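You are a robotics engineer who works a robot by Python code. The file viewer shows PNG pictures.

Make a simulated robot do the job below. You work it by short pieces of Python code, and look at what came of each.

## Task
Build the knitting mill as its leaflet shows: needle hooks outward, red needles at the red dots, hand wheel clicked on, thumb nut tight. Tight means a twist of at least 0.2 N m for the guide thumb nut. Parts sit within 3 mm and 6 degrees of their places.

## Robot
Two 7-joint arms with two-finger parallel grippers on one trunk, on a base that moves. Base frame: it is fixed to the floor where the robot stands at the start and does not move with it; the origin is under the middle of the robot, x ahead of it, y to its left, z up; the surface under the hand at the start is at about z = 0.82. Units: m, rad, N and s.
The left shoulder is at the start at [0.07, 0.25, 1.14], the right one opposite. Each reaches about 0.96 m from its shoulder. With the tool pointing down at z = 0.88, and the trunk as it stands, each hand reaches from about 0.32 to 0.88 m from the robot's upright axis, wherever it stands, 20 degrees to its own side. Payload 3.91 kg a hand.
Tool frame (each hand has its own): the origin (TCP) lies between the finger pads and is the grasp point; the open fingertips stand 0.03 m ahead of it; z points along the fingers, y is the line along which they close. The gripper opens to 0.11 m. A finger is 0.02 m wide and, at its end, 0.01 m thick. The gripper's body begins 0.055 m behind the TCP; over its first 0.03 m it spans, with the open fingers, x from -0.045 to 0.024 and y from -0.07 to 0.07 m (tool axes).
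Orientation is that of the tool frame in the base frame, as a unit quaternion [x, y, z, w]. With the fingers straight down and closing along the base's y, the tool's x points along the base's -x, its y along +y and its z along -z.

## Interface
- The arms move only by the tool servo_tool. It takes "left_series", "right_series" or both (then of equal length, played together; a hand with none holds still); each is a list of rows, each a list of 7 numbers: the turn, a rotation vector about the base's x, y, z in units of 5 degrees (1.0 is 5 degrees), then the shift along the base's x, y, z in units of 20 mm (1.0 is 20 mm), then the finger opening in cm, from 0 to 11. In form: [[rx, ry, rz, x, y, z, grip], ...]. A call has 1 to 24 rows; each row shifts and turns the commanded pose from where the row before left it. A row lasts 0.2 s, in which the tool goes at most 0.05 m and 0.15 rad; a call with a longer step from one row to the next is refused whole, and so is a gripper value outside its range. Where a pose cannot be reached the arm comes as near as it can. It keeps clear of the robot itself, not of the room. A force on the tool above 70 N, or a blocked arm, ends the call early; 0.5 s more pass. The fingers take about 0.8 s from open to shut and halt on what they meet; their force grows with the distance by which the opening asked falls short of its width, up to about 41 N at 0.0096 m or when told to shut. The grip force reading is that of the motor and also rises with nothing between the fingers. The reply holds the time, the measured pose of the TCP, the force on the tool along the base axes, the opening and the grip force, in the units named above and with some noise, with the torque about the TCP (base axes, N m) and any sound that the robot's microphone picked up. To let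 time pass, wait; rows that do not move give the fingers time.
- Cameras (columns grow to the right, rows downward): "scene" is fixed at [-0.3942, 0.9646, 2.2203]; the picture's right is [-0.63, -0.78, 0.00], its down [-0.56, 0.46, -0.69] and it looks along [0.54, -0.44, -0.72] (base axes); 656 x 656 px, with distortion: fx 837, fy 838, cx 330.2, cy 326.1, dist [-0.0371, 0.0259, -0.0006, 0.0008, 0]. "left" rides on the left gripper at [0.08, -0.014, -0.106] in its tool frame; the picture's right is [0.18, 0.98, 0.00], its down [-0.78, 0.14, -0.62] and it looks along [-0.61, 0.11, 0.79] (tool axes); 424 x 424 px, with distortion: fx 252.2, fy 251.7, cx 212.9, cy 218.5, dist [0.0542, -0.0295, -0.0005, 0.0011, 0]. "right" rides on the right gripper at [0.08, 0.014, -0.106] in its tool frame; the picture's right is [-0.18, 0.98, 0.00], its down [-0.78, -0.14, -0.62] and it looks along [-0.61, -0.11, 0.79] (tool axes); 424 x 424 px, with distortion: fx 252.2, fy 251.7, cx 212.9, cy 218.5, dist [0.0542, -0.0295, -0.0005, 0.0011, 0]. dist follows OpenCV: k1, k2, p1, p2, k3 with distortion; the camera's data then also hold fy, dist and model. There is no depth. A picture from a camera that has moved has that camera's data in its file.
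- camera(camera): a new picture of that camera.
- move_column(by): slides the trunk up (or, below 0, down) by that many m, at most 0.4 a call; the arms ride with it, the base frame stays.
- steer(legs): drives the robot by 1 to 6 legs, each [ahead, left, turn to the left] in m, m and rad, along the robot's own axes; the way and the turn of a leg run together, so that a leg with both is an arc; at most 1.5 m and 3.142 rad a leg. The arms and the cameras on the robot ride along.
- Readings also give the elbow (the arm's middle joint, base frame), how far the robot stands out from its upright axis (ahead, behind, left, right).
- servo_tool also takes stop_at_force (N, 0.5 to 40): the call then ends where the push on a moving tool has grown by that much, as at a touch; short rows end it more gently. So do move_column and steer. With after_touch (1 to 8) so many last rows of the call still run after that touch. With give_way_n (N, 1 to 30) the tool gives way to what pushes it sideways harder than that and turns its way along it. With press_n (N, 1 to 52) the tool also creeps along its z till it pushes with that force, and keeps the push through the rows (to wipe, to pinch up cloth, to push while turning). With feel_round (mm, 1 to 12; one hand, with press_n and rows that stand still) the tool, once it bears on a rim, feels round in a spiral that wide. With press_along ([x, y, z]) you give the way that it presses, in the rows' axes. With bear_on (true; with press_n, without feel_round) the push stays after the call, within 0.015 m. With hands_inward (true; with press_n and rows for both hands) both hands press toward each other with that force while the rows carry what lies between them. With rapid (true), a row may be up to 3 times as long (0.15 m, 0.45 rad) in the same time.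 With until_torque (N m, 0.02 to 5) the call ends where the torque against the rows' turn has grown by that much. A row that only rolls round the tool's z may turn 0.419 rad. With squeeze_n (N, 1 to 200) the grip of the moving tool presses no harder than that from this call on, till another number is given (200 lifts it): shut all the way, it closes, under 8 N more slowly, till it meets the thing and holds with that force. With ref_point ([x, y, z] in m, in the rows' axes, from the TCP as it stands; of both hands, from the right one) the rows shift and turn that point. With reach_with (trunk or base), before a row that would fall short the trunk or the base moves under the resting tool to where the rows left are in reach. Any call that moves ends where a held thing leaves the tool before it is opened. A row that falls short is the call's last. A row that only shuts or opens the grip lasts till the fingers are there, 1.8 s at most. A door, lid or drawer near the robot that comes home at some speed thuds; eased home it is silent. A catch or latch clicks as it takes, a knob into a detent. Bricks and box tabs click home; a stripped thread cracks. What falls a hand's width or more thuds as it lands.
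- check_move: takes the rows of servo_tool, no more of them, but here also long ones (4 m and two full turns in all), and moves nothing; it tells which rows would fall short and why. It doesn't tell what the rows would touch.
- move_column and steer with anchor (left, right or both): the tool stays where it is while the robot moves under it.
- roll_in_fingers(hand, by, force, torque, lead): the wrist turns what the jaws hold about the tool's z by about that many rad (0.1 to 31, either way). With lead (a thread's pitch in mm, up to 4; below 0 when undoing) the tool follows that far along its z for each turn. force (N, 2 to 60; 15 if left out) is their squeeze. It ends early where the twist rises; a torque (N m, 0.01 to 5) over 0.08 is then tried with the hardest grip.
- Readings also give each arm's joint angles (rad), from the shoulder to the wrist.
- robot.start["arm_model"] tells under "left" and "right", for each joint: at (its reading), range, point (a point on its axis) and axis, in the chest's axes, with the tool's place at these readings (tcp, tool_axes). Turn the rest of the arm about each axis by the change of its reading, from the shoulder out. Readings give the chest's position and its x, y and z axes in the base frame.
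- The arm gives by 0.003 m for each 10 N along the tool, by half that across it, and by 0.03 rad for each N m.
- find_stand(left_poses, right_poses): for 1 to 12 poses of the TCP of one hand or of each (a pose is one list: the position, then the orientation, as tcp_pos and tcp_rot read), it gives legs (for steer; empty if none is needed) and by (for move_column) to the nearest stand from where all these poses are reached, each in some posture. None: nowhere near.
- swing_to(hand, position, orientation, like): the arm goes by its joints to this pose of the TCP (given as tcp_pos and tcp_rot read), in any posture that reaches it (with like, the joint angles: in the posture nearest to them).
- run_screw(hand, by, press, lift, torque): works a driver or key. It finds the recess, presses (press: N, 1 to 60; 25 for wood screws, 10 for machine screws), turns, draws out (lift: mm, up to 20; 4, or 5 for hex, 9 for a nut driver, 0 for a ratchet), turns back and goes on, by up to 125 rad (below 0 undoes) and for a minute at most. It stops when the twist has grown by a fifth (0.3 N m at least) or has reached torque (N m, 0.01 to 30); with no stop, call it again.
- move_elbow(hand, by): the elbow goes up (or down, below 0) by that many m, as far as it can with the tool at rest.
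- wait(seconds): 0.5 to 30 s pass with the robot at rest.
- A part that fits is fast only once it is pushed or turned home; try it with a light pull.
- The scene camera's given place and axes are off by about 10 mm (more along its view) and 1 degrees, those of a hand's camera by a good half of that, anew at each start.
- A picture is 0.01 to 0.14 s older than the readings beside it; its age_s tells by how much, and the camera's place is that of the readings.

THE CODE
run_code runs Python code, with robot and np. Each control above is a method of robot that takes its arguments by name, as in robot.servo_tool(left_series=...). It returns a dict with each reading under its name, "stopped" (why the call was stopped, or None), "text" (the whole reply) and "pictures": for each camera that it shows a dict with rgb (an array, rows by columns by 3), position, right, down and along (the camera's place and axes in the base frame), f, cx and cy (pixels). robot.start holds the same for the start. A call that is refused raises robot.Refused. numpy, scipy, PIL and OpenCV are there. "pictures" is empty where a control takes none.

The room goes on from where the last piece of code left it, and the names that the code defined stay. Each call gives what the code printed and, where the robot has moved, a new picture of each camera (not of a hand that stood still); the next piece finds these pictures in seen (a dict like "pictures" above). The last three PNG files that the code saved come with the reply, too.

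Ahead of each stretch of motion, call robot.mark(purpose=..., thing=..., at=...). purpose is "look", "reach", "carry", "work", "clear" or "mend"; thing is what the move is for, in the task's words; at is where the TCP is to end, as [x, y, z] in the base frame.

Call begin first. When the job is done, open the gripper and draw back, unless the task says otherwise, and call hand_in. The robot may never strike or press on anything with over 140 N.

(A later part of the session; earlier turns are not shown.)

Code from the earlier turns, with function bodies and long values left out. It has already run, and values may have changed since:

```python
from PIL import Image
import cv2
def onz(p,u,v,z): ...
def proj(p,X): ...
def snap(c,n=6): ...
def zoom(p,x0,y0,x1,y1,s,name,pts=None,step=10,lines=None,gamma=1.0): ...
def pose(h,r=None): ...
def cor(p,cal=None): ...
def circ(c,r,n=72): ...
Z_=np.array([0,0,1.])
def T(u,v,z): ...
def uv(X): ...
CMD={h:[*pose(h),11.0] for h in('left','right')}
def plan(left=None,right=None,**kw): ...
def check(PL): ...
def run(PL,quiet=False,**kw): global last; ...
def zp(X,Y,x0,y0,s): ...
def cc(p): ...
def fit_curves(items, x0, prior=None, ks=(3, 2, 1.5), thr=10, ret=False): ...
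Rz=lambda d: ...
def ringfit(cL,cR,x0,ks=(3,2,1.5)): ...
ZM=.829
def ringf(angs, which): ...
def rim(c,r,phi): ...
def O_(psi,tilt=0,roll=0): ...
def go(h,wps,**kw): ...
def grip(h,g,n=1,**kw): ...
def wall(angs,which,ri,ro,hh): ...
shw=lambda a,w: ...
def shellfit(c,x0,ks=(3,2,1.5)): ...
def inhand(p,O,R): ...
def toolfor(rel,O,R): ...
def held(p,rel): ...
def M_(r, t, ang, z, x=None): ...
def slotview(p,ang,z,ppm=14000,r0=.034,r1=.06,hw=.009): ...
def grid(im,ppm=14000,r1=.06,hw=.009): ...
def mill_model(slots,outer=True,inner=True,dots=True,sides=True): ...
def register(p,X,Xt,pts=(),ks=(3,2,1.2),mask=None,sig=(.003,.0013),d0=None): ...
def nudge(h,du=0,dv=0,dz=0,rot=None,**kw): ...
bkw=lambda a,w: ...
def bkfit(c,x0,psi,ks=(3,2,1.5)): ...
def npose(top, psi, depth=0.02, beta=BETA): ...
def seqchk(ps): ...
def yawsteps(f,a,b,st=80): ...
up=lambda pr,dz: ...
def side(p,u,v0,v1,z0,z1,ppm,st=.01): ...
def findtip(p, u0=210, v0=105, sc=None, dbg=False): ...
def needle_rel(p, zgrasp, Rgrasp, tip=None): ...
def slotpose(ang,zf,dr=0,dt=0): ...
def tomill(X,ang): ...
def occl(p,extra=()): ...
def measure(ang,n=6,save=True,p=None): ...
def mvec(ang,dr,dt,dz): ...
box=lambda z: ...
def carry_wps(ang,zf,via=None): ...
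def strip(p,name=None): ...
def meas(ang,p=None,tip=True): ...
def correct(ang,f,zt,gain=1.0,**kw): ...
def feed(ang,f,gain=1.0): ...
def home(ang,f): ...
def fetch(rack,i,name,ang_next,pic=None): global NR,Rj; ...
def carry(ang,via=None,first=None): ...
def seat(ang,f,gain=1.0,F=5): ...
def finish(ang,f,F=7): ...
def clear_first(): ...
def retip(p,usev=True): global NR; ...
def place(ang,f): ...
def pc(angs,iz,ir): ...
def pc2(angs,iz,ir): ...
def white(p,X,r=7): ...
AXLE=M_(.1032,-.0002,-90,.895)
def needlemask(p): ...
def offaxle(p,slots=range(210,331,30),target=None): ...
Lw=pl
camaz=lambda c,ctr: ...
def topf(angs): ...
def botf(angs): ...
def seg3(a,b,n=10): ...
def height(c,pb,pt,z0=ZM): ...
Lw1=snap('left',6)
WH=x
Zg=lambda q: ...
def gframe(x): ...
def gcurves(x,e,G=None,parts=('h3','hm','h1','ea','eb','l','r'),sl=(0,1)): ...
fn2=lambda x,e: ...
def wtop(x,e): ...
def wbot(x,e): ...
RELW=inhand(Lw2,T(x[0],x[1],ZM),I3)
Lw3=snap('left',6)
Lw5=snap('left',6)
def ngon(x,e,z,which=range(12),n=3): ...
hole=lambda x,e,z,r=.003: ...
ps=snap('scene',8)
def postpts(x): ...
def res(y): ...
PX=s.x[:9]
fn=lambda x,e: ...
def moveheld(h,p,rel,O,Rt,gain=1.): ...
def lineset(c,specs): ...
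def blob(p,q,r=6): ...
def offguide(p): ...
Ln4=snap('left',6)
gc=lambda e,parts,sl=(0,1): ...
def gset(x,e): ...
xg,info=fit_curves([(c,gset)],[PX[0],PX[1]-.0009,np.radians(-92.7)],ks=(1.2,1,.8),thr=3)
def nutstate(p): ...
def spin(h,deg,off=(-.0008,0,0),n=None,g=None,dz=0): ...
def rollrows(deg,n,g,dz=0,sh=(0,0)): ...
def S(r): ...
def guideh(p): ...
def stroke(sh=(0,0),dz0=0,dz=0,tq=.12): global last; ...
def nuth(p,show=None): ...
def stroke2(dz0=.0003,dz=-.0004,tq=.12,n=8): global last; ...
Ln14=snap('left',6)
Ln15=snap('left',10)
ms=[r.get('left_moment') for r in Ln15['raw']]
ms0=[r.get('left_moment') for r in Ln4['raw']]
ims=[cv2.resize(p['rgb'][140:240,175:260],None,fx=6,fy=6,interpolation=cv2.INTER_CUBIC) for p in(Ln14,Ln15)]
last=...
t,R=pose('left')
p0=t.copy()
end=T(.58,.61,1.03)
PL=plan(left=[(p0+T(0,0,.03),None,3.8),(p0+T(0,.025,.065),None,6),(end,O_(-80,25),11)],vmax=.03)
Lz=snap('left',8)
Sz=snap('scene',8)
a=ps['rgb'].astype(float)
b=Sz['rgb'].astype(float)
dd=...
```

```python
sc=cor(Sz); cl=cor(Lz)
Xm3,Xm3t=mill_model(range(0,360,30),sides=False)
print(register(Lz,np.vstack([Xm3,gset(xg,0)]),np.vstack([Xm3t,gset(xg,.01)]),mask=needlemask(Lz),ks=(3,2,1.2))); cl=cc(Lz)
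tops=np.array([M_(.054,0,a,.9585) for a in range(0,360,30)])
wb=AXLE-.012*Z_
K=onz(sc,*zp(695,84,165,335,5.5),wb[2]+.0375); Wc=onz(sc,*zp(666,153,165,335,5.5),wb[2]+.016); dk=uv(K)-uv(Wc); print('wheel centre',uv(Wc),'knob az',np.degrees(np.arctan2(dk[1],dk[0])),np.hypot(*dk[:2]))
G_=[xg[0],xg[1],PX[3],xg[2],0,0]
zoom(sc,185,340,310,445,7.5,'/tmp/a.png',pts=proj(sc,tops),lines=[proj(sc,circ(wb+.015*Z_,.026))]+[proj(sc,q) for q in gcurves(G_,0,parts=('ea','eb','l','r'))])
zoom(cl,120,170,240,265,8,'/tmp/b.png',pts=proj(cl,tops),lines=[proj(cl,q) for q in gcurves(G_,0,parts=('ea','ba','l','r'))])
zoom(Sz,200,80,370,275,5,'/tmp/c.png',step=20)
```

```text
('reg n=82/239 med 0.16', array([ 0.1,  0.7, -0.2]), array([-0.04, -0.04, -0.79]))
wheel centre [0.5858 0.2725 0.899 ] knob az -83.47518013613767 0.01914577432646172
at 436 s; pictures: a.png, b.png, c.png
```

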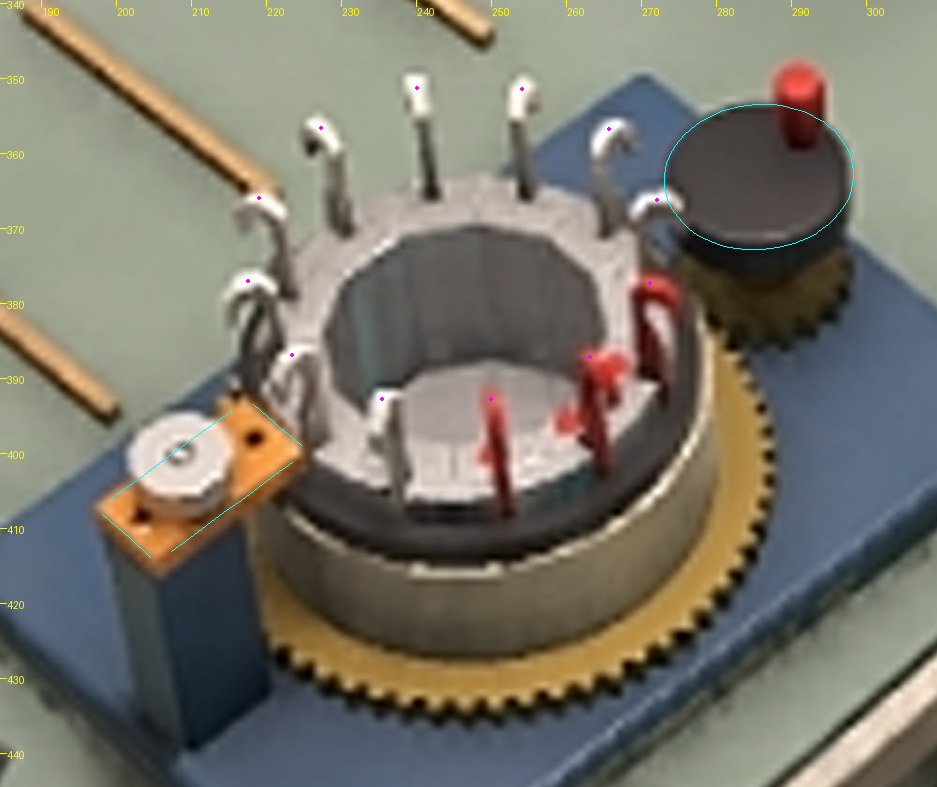

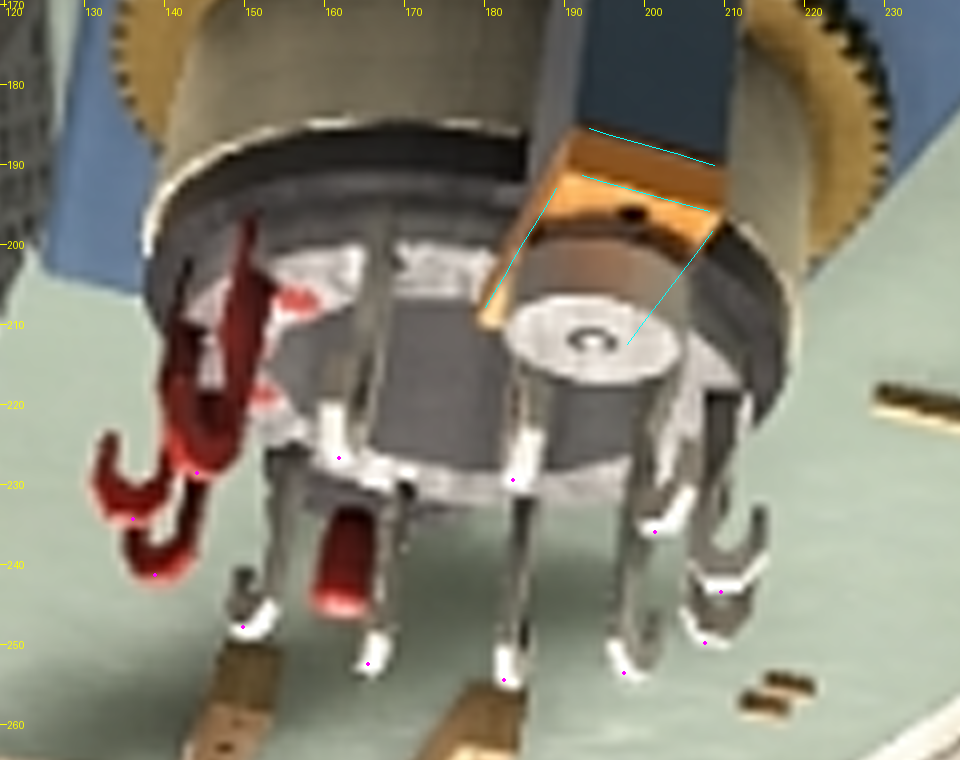

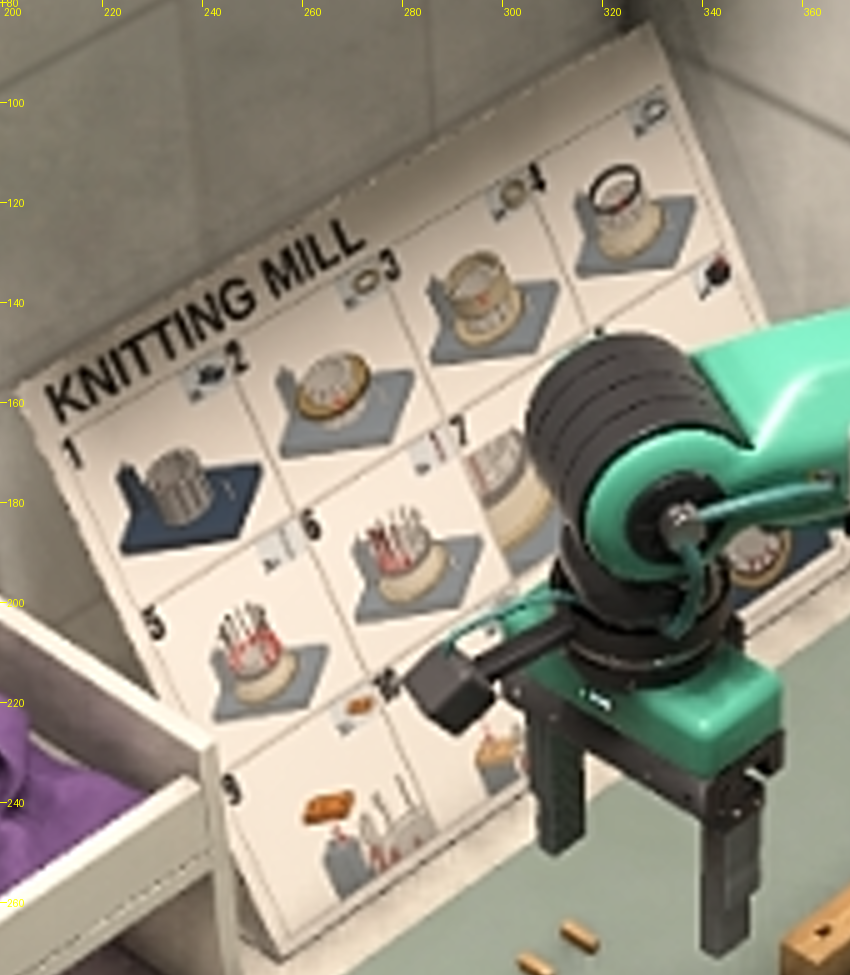

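```python
def knobfit(views,ctr,zb,az0):
    # silhouette lines of the upright knob (radius free) in each view
    def side(c,z0,z1):
        def fn(x,e):
            K=T(ctr[0]+x[0]*np.cos(x[1]),ctr[1]+x[0]*np.sin(x[1]),0); d=K-c['position']; n=np.array([-d[1],d[0],0]); n/=np.linalg.norm(n)
            zs=np.linspace(z0,z1,8)+e*.01
            return np.vstack([K+s*x[2]*n+zs[:,None]*Z_ for s in(1,-1)])
        return fn
    red=lambda I:I[...,0]-.5*(I[...,1]+I[...,2])
    x,info=fit_curves([(c,side(c,zb+a,zb+b),red) for c,a,b in views],[.018,np.radians(az0),.0055],prior=[.0003,1,.002],ks=(3,2,1.2),thr=3)
    return x[0],np.degrees(x[1]),x[2],info
print('scene',knobfit([(sc,.024,.034)],uv(Wc)[:2],wb[2],-90))
print('left now',knobfit([(cl,.028,.036)],uv(AXLE)[:2],wb[2],-90))
xh=held(Lw5,RELW); print('in hand',knobfit([(cc(Lw5),.024,.034)],xh[:2],xh[2],-90))
xh=held(Lw3,RELW); print('in hand',knobfit([(cc(Lw3),.024,.034)],xh[:2],xh[2],-90))
print('on the mat',knobfit([(cor(Lw),.022,.032)],[.5263,.5433],ZM,62),knobfit([(cor(Lw1),.024,.034)],WH[:2],ZM,62))
zoom(sc,268,342,304,382,22,'/tmp/a.png',lines=[proj(sc,circ(T(*(uv(Wc)[:2]+.018*np.array([np.cos(np.radians(-92.9)),np.sin(np.radians(-92.9))])),z),.0055)) for z in(wb[2]+.016,wb[2]+.039)],gamma=.8,step=5)
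```

```text
scene (np.float64(0.017999701968588872), np.float64(-88.41823957445486), np.float64(0.006446242231903691), [(16, 0.01)])
left now (np.float64(0.017999779361729584), np.float64(-89.21689214435203), np.float64(0.006282229388473973), [(16, 0.02)])
in hand (np.float64(0.017998502226573752), np.float64(-91.53296951080058), np.float64(0.006708458486417812), [(16, 0.06)])
in hand (np.float64(0.01799847046842841), np.float64(-92.26569462713063), np.float64(0.006756984311556206), [(16, 0.09)])
on the mat (np.float64(0.018000787391170732), np.float64(64.938265339364), np.float64(0.006587788865903099), [(16, 0.13)]) (np.float64(0.017998277913570164), np.float64(64.11999622123682), np.float64(0.006763358455674566), [(16, 0.16)])
at 436 s; pictures: a.png
```

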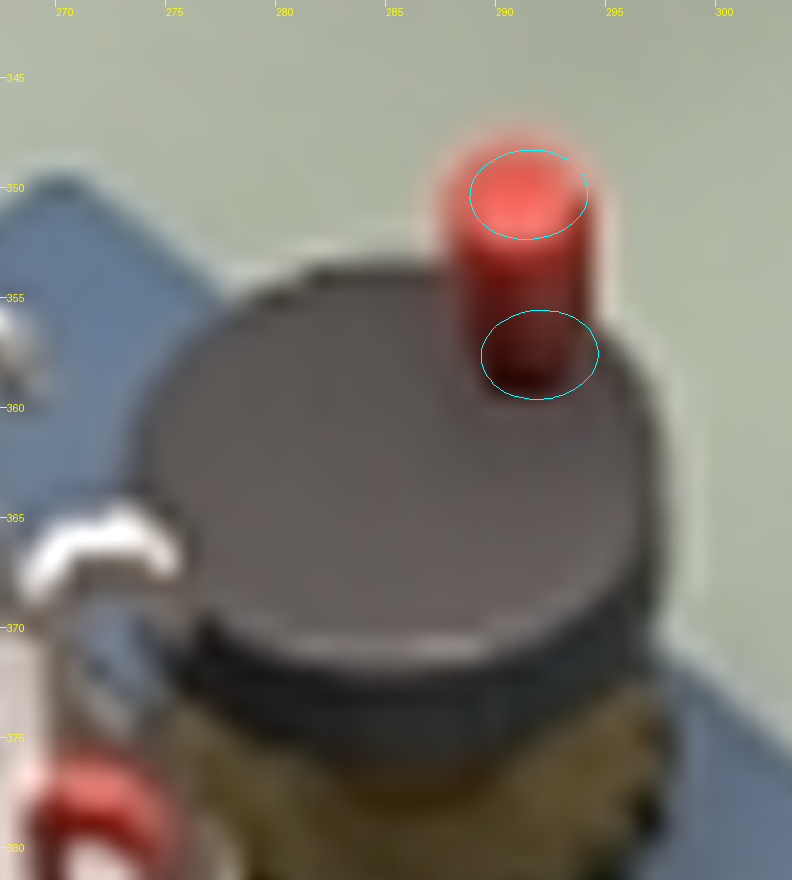

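Request:
hand_in()

```text
Handed in.
```

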